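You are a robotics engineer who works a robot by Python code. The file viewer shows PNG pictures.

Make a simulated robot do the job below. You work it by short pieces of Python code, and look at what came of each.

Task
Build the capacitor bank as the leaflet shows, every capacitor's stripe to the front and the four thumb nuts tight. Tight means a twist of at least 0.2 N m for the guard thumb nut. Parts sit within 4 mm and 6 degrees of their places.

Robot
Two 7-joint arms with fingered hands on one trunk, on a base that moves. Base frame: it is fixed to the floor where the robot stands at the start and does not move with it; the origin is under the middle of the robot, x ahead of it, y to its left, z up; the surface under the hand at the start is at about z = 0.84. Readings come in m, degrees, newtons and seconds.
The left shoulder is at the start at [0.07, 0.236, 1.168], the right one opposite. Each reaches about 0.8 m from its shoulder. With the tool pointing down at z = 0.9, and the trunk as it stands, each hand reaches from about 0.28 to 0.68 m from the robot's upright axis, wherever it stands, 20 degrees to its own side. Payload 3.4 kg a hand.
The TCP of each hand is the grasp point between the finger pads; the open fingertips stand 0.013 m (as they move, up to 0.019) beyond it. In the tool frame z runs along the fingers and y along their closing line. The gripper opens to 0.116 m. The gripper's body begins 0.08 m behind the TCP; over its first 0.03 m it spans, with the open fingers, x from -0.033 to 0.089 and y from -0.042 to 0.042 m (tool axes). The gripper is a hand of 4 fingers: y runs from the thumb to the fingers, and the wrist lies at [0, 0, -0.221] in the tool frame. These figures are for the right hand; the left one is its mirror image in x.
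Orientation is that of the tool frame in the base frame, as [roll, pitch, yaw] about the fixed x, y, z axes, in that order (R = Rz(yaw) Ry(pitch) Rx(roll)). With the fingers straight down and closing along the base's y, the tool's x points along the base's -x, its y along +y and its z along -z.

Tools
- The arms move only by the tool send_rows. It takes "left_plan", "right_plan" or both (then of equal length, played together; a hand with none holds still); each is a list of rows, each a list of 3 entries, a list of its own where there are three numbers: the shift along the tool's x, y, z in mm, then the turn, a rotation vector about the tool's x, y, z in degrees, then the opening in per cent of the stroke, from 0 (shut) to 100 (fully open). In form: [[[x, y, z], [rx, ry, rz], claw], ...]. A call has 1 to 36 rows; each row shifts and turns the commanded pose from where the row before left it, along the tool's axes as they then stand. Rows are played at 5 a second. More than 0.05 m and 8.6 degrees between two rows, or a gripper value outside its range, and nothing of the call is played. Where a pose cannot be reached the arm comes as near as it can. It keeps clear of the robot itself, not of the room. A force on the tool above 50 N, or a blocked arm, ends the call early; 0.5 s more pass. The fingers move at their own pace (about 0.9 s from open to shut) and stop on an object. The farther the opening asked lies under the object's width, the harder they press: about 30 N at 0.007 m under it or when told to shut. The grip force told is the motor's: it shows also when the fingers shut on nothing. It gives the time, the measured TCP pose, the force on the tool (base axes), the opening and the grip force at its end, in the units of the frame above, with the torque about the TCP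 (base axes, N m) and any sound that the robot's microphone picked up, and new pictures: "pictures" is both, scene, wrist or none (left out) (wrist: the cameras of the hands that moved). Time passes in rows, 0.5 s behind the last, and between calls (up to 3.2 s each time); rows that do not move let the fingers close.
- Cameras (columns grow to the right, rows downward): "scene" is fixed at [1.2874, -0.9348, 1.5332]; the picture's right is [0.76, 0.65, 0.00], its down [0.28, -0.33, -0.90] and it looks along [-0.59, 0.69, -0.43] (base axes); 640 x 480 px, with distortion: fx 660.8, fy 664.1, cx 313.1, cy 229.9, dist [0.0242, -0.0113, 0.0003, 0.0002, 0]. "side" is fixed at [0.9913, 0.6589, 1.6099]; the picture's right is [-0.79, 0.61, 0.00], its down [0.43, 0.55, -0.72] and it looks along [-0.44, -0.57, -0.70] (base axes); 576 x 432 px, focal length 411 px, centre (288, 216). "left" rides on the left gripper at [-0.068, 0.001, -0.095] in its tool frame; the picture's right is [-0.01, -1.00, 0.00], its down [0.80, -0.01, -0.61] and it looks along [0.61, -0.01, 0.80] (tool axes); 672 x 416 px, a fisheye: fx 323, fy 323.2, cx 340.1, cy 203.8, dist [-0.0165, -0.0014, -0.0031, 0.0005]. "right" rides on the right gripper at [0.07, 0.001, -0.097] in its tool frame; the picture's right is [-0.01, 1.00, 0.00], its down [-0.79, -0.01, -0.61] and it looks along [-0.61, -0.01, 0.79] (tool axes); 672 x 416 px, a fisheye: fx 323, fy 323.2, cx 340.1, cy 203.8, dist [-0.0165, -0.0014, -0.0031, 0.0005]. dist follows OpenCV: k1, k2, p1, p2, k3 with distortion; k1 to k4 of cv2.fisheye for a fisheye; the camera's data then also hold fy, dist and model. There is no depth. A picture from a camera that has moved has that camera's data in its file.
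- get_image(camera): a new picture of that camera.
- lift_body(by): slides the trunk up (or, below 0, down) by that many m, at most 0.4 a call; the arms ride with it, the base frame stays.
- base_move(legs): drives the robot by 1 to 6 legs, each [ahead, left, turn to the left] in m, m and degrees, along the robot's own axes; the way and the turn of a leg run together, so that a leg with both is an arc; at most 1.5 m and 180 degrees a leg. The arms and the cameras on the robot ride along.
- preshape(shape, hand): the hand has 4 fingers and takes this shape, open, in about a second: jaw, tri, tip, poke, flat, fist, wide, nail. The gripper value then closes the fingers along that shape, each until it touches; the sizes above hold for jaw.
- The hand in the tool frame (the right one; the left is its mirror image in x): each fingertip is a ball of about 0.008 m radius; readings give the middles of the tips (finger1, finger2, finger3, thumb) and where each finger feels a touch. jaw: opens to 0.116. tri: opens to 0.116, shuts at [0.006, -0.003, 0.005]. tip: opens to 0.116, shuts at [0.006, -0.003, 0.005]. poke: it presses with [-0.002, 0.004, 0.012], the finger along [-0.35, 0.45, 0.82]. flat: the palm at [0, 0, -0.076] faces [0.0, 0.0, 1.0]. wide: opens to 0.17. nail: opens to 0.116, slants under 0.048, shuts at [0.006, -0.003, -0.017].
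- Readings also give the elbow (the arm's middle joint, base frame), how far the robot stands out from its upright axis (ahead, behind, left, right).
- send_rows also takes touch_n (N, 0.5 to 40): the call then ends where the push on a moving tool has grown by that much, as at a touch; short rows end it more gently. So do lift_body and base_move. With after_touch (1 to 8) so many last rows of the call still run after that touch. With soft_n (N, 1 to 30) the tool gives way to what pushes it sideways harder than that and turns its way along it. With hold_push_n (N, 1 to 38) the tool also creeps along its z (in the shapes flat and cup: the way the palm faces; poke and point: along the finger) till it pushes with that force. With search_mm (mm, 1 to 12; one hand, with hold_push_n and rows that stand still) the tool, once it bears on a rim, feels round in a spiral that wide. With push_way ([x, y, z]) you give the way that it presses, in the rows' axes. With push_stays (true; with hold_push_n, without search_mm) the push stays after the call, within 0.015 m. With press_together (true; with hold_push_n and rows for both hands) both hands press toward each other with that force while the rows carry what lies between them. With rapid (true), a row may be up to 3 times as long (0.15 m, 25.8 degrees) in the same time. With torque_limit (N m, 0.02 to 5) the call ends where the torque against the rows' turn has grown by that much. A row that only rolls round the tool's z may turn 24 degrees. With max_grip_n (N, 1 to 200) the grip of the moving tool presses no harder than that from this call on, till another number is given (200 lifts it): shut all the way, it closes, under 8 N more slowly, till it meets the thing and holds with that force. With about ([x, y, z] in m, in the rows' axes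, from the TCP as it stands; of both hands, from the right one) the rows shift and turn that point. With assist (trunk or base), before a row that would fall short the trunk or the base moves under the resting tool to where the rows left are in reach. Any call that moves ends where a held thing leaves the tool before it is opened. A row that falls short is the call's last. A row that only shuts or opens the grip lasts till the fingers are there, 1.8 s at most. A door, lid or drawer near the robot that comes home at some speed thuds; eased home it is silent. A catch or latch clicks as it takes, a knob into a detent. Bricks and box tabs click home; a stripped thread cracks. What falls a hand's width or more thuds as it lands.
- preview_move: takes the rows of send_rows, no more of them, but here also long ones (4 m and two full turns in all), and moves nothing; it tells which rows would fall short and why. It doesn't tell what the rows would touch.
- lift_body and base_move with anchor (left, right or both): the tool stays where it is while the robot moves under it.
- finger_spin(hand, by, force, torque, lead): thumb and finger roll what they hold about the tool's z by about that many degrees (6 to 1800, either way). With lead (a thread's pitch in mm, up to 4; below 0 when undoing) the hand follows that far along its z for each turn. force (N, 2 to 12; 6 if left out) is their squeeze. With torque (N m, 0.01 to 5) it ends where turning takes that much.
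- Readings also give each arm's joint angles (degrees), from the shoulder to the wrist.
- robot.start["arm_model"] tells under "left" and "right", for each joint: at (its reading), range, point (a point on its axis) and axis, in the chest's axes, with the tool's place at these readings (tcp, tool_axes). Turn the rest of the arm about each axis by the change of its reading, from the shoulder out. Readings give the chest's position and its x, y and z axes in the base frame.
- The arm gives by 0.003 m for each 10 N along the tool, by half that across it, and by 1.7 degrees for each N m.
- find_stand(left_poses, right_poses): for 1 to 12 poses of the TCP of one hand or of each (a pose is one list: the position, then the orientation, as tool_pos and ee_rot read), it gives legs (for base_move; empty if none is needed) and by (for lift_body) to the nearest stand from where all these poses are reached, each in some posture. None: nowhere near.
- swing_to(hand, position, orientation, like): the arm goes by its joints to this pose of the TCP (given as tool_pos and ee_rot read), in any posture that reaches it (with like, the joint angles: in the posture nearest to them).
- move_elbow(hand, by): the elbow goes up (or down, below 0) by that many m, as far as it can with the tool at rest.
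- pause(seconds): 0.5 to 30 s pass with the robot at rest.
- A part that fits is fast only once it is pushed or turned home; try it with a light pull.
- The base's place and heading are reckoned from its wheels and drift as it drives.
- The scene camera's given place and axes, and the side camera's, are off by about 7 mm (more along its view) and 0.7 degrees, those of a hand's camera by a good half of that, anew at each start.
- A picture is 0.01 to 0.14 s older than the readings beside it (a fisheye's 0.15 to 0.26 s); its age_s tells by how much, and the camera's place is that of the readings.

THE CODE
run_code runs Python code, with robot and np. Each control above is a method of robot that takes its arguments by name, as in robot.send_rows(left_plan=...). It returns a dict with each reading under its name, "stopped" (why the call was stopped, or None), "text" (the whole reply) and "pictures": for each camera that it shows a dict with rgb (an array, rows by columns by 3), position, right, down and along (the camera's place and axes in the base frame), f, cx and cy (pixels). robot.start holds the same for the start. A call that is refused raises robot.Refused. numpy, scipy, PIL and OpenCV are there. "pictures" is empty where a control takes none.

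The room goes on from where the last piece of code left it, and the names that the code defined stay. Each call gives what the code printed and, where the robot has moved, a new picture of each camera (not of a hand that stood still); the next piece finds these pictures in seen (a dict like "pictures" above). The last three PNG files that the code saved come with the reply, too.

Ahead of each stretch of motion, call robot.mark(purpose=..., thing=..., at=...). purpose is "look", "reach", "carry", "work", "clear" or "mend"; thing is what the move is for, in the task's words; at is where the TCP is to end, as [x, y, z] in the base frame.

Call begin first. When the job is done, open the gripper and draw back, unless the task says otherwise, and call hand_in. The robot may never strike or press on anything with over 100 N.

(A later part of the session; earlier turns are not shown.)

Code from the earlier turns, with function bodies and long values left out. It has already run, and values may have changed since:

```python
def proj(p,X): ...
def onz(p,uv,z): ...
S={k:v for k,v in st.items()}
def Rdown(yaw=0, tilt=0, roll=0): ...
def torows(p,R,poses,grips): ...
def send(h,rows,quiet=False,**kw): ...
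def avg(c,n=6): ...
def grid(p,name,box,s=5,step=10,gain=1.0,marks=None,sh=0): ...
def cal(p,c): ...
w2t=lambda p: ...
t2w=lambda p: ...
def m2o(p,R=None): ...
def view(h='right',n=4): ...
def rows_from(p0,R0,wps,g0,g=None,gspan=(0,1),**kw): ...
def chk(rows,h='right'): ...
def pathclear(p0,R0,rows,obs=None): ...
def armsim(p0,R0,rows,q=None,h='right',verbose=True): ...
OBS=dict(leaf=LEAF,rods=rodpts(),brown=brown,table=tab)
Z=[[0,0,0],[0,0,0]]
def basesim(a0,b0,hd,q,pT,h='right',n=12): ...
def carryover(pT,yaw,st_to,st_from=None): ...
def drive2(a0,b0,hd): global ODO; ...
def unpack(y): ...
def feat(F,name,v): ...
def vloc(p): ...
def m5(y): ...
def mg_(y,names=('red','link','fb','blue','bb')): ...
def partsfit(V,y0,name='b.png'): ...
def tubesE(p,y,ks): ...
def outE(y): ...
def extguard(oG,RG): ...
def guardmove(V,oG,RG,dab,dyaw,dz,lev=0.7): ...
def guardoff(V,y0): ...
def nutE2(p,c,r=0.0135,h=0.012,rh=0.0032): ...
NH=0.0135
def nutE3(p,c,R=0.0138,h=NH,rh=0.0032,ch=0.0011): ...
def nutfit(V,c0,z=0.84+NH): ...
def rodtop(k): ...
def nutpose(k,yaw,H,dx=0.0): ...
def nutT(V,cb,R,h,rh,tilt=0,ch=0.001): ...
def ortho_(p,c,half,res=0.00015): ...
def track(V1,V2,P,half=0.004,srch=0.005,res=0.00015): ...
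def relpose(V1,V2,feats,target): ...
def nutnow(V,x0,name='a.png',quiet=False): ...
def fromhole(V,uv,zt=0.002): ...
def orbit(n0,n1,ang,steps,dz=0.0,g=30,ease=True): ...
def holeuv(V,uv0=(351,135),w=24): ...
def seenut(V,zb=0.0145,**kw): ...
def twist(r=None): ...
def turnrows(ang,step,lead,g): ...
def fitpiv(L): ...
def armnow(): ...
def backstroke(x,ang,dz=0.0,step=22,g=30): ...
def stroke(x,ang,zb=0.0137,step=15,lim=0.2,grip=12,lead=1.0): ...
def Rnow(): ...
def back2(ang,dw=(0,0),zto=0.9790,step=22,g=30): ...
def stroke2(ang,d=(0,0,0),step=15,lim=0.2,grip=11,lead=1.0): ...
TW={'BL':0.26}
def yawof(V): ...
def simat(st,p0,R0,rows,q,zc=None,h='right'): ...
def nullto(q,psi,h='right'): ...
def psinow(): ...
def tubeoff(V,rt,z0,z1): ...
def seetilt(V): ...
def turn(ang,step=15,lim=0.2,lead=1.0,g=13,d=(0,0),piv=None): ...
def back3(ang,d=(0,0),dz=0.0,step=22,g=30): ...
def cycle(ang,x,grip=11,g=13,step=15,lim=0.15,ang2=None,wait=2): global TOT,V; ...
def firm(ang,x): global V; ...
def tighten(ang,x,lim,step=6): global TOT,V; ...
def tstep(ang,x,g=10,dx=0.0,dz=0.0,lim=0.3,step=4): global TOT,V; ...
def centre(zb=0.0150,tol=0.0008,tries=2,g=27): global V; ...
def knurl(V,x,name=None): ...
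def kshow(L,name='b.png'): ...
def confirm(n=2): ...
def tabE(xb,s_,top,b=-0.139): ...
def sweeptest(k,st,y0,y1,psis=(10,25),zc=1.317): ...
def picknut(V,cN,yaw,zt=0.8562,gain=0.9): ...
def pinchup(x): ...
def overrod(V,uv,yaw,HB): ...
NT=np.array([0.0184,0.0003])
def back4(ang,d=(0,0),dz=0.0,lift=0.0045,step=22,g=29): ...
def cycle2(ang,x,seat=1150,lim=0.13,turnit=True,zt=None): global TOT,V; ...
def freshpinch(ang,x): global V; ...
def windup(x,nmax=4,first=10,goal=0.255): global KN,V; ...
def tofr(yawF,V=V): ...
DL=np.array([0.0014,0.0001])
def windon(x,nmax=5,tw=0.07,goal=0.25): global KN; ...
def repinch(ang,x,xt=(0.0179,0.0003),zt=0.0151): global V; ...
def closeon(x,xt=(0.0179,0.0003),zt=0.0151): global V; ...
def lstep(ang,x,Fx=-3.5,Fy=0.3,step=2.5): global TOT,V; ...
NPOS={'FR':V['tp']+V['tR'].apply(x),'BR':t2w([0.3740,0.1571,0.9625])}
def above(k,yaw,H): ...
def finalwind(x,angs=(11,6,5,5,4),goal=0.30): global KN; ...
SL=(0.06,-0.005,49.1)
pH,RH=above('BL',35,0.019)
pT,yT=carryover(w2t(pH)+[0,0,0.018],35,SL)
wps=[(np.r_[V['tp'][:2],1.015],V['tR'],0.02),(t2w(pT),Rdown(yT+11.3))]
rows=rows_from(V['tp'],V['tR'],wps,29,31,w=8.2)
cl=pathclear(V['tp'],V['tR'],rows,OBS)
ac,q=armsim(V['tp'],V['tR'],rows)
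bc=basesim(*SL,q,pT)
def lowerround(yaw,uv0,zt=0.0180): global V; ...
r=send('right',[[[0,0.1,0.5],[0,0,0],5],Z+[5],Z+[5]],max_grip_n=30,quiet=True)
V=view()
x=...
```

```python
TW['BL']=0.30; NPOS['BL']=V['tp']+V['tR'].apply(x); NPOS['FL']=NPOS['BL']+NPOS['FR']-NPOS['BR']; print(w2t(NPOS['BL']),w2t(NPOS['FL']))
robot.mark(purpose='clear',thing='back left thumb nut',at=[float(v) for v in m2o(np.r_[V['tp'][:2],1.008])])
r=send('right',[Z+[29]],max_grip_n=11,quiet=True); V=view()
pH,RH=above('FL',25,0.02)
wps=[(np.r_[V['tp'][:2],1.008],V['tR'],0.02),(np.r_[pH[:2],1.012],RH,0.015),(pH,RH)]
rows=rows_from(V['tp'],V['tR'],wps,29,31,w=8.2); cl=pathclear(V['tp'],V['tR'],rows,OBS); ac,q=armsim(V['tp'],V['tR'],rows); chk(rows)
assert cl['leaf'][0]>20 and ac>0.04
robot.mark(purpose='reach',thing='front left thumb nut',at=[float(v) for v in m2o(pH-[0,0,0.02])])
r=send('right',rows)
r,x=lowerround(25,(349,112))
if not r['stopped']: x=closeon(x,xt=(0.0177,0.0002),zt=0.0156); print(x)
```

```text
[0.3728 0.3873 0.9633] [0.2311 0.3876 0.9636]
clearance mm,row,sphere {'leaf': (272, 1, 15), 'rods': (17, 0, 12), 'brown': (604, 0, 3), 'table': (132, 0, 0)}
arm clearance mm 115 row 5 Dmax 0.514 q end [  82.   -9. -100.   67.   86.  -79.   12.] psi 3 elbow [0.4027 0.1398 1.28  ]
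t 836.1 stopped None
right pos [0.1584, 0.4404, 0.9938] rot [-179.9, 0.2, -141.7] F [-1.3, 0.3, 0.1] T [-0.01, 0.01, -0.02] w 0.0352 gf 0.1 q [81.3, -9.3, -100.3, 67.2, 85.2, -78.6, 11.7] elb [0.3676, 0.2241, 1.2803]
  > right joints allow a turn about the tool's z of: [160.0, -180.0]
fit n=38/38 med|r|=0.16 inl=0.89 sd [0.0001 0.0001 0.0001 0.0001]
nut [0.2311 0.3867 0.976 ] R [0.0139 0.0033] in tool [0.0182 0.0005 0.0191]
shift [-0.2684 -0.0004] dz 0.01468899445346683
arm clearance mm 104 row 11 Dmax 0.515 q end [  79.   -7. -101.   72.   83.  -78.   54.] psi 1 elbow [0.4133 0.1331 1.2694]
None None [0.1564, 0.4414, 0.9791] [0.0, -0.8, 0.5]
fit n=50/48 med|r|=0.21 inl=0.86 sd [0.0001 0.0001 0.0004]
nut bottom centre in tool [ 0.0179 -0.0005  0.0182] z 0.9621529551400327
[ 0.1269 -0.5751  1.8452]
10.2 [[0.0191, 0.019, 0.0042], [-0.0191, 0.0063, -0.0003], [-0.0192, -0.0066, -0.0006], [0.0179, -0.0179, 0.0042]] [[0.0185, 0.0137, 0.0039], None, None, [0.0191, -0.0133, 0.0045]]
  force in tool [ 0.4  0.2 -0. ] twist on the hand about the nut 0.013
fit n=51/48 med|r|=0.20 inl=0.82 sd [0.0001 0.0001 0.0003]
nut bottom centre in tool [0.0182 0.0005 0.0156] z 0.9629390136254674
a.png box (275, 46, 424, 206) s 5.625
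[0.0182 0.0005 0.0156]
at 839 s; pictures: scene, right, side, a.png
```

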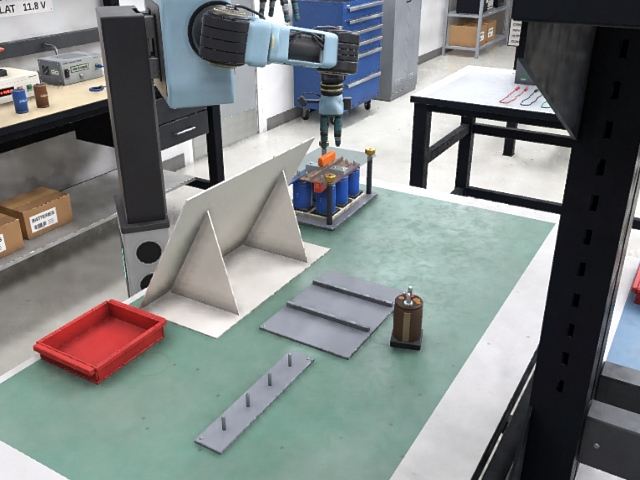

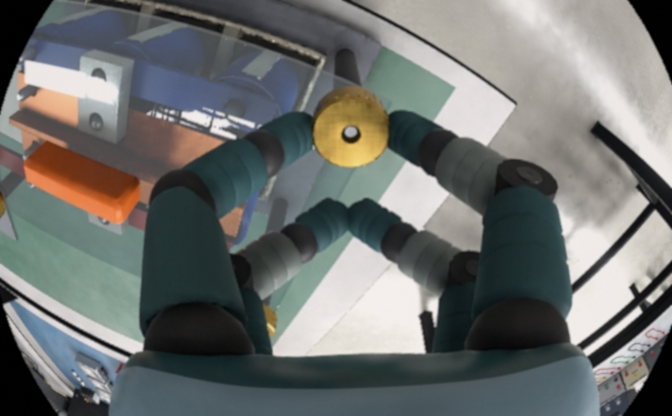

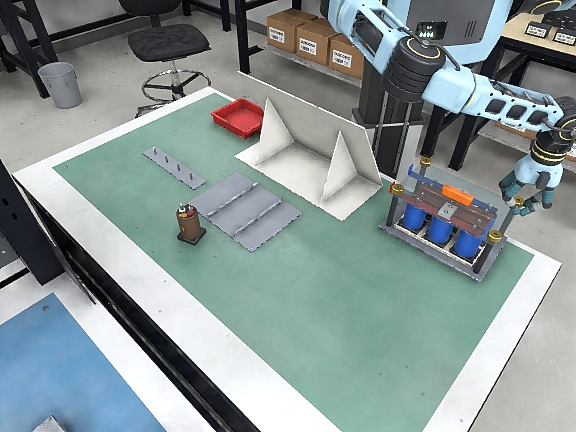

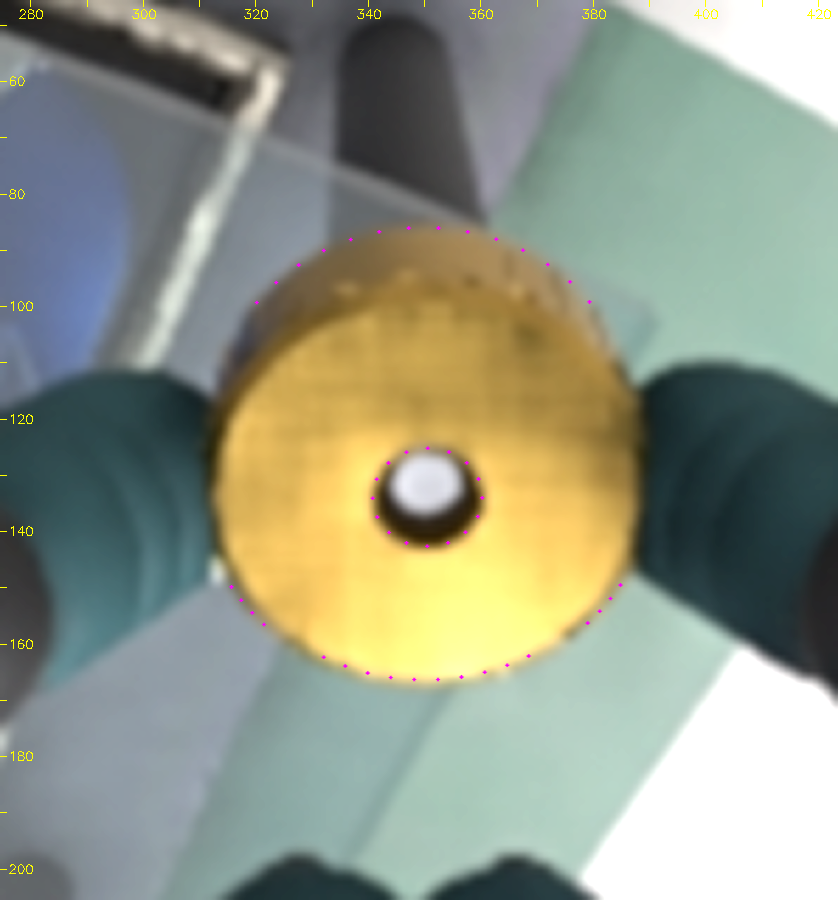

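```python
robot.mark(purpose='work',thing='front left thumb nut',at=[float(v) for v in S['right_tool_pos']])
r=send('right',[[[0.4,0,0.2],[0,0,0],5],Z+[5],Z+[5]],max_grip_n=30,quiet=True); print(S['right_grip_force'],S['right_fingertips'],r.get('right_touch')); twist(r)
V=view(); x=seenut(V,0.015,quiet=True)
if S['right_grip_force']>27: x=finalwind(x,(12,6,6,5))
```

```text
30.1 [[0.0189, 0.0181, 0.0033], [-0.0192, 0.0035, -0.0011], [-0.0192, -0.0052, 0.0001], [0.0179, -0.0169, 0.0029]] [[0.0186, 0.0127, 0.0036], None, None, [0.0191, -0.0131, 0.0032]]
  force in tool [-2.9 -1.   0.3] twist on the hand about the nut 0.092
fit n=51/48 med|r|=0.18 inl=0.86 sd [0.0001 0.0001 0.0003]
nut bottom centre in tool [0.019  0.0006 0.0155] z 0.9617107324495359
  turned 11.5 d 0.19 -0.14 None tips [0.0189, 0.0181, 0.0033] [0.0179, -0.0169, 0.0029] [[0.0182, 0.0142, 0.0042], None, None, [0.0184, -0.0131, 0.0022]] []
  force in tool [-1.  -0.6  0. ] twist on the hand about the nut 0.238
fit n=49/48 med|r|=0.18 inl=0.88 sd [0.0001 0.0001 0.0003]
nut bottom centre in tool [0.0171 0.0007 0.0156] z 0.9632254266771749
  turned 5.9 d 0.22 -0.12 None tips [0.0189, 0.0181, 0.0033] [0.0179, -0.0169, 0.0029] [[0.0177, 0.0143, 0.0041], None, None, [0.0181, -0.0129, 0.0027]] []
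  force in tool [-0.7 -0.9 -0.6] twist on the hand about the nut 0.323
fit n=49/48 med|r|=0.16 inl=0.94 sd [0.0001 0.0001 0.0003]
nut bottom centre in tool [0.0169 0.0006 0.0156] z 0.962782569569074
[0.238, 0.323]
at 843 s; pictures: scene, right, side, b.png
```

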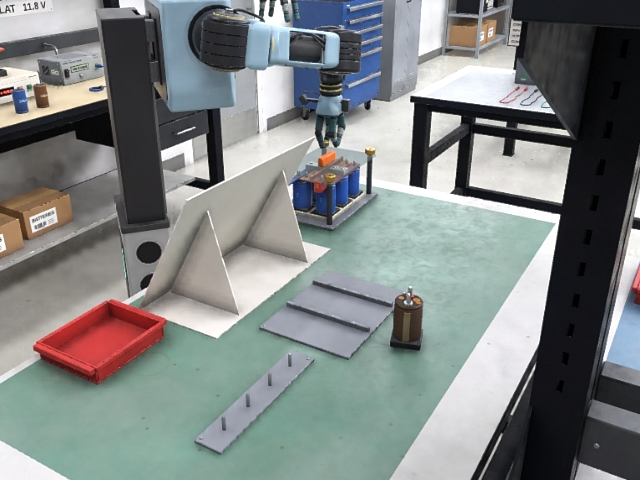

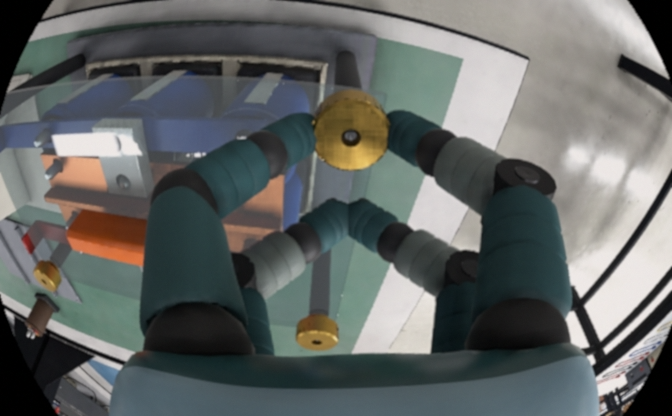

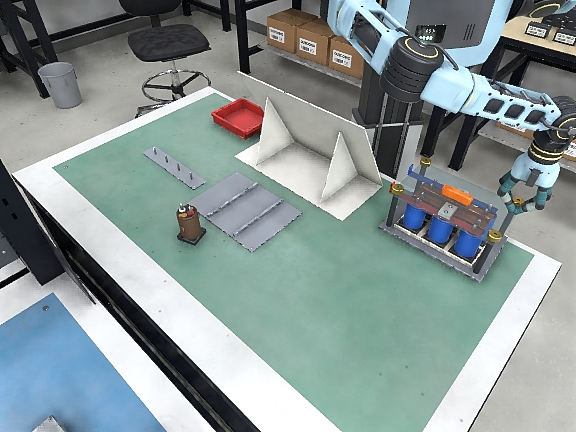

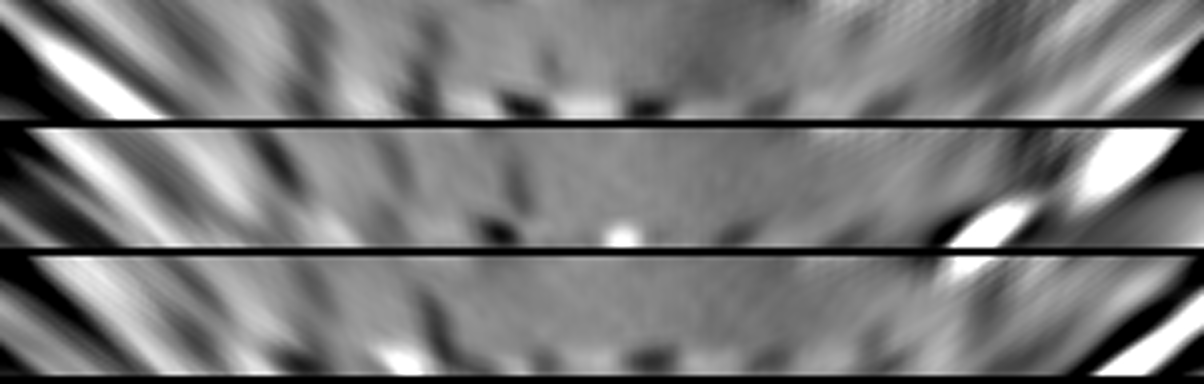

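```python
t=confirm(1); TW['FL']=(t+0.323)/2
if TW['FL']<0.29:
    r,x=lstep(5,x,Fx=-2.5); TW['FL']=r['twist']
pE=t2w([0.15,0.31,1.10]); RE=Rdown(5+11.3)
robot.mark(purpose='clear',thing='capacitor bank',at=[float(v) for v in m2o(pE)])
r=send('right',[Z+[29]],max_grip_n=11,quiet=True); V=view()
wps=[(np.r_[V['tp'][:2],1.04],V['tR'],0.03),(pE,RE)]
rows=rows_from(V['tp'],V['tR'],wps,29,100,(0.3,1.0),w=8.2); cl=pathclear(V['tp'],V['tR'],rows,OBS); ac,q=armsim(V['tp'],V['tR'],rows); chk(rows)
assert cl['leaf'][0]>20 and ac>0.04
r=send('right',rows); print(TW)
V=view(n=10); sd=cal(avg('side',10),'side'); lc=avg('left',8)
grid(V,'a.png',(150,0,550,250),s=3,step=10); grid(sd,'b.png',(365,140,545,290),s=6); grid(lc,'c.png',(490,70,672,380),s=3.5)
```

```text
force in tool [-0.5 -1.3  0.3] twist on the hand about the nut 0.307
mean twist 0.30681756649112746 [[0.0181, 0.0138, 0.0039], None, None, [0.0189, -0.0125, 0.0032]] []
clearance mm,row,sphere {'leaf': (251, 6, 0), 'rods': (17, 0, 18), 'brown': (679, 0, 3), 'table': (194, 0, 0)}
arm clearance mm 113 row 0 Dmax 0.505 q end [ 94. -10. -92.  93.  94. -88.  57.] psi 4 elbow [0.4037 0.1413 1.3321]
t 846.3 stopped None
right pos [0.0767, 0.3361, 1.0982] rot [179.8, 0.0, -161.6] F [0.1, 0.5, 0.7] T [-0.02, -0.02, 0.0] w 0.115 gf 0.1 q [92.1, -9.9, -91.3, 93.2, 91.7, -87.9, 57.1] elb [0.3629, 0.2291, 1.3295]
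  > right joints allow a turn about the tool's z of: [110.0, -220.0]
{'BL': 0.3, 'FL': np.float64(0.3149087832455637), 'BR': 0.33, 'FR': np.float64(0.2860916798615881)}
at 846 s; pictures: scene, right, side, a.png, b.png, c.png
```

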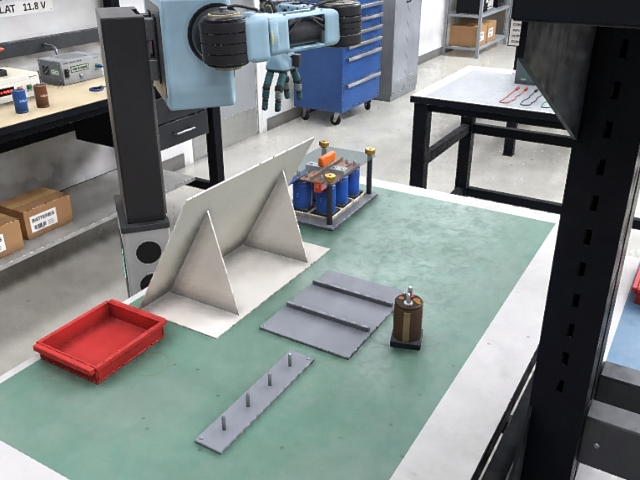

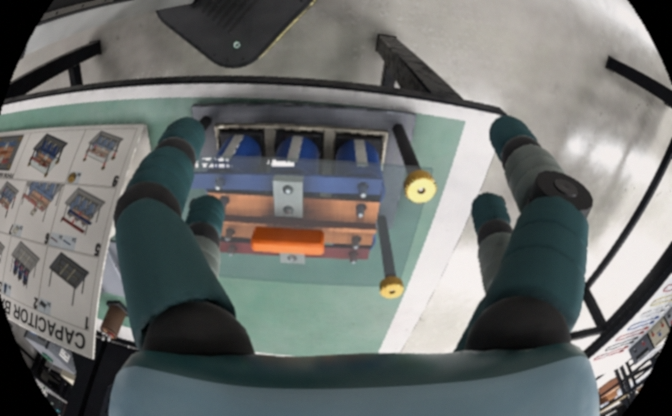

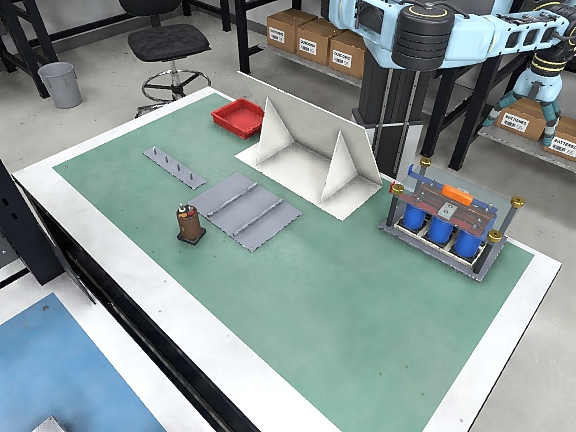

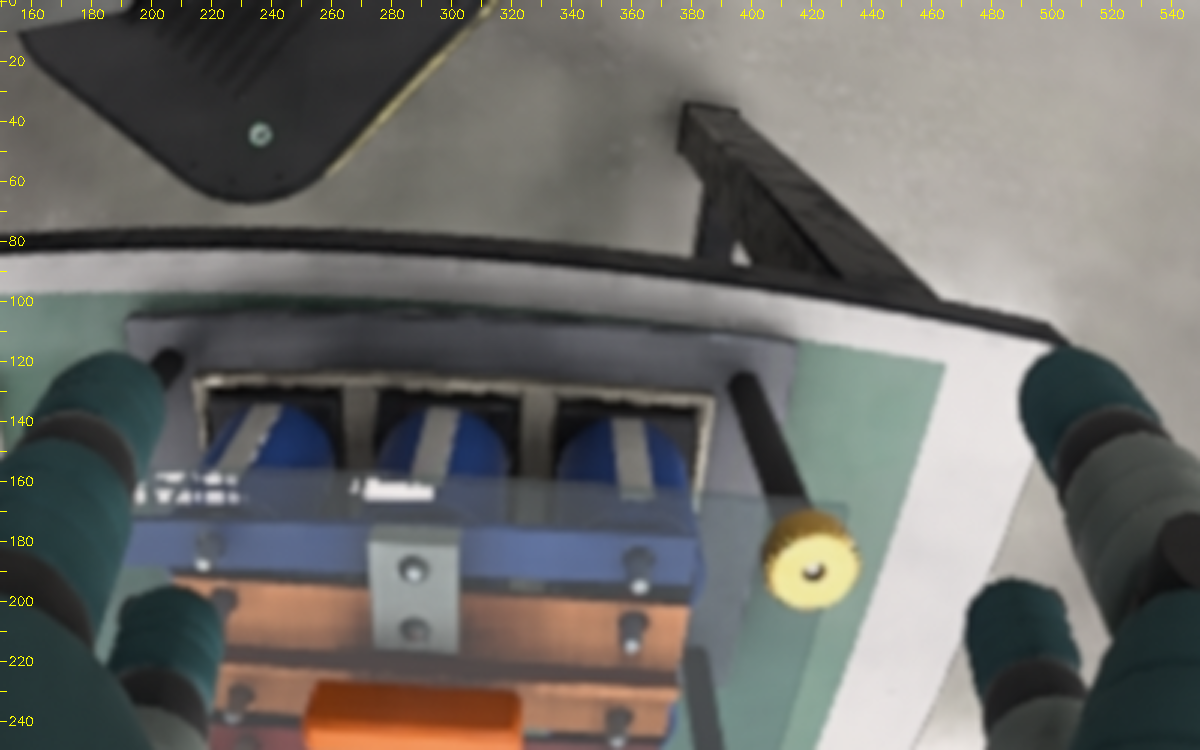

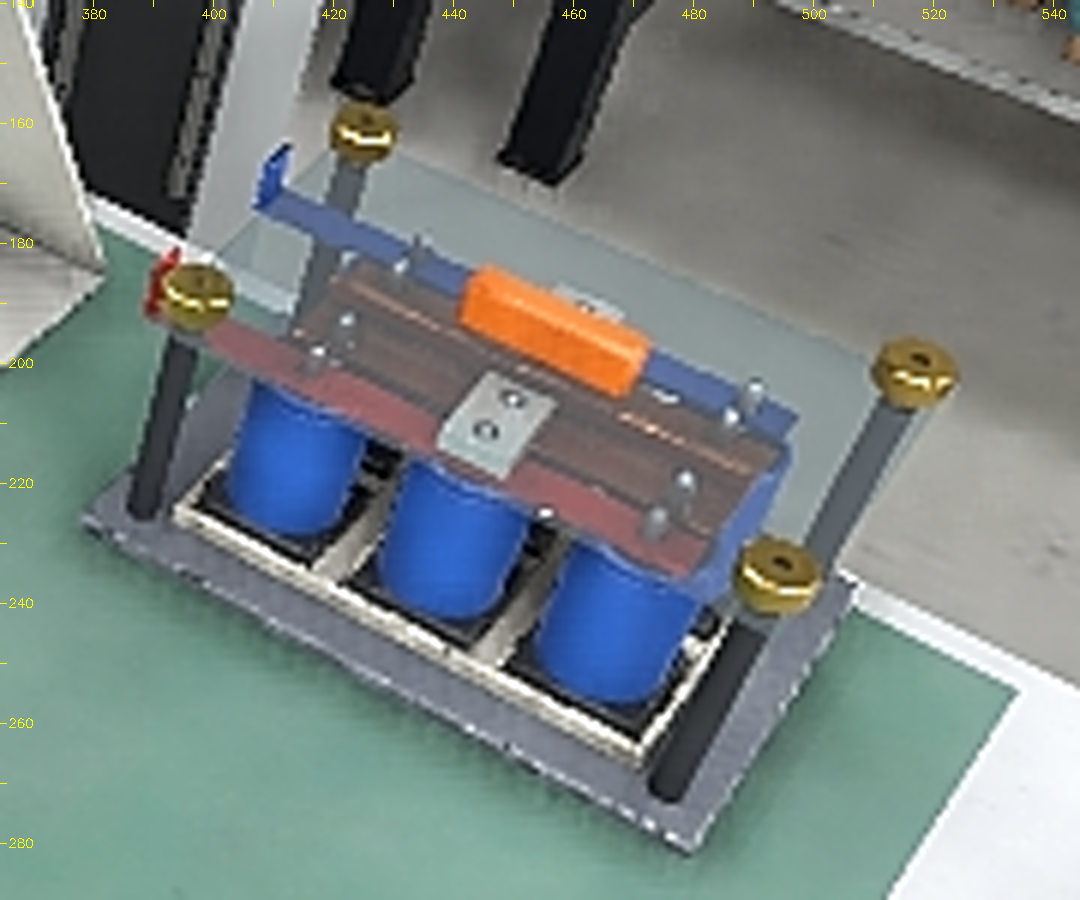

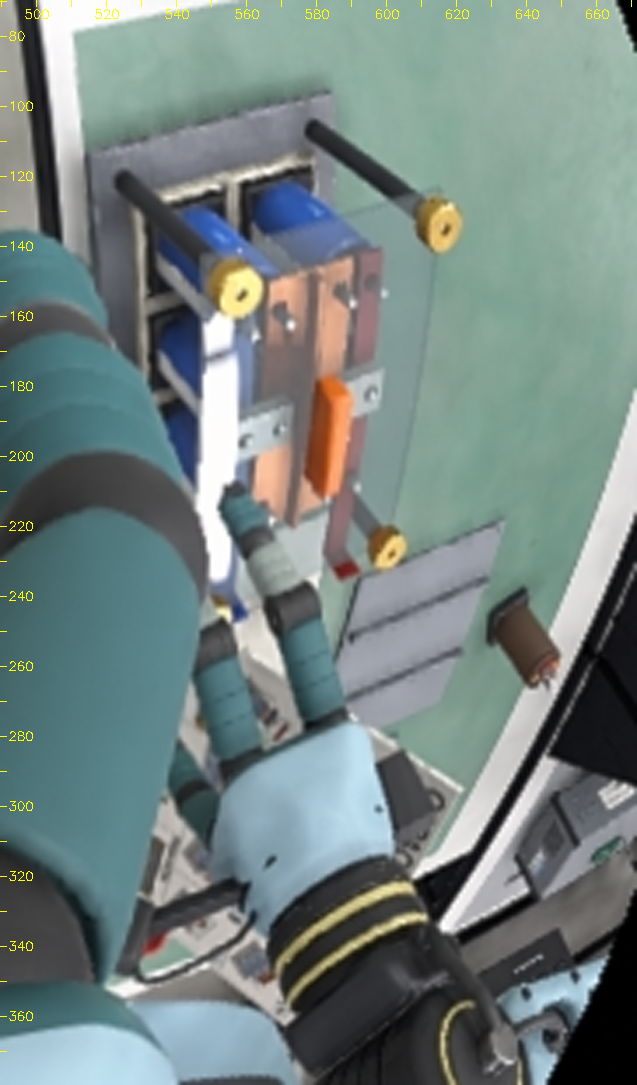

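Request:
hand_in()

```text
Handed in.
```

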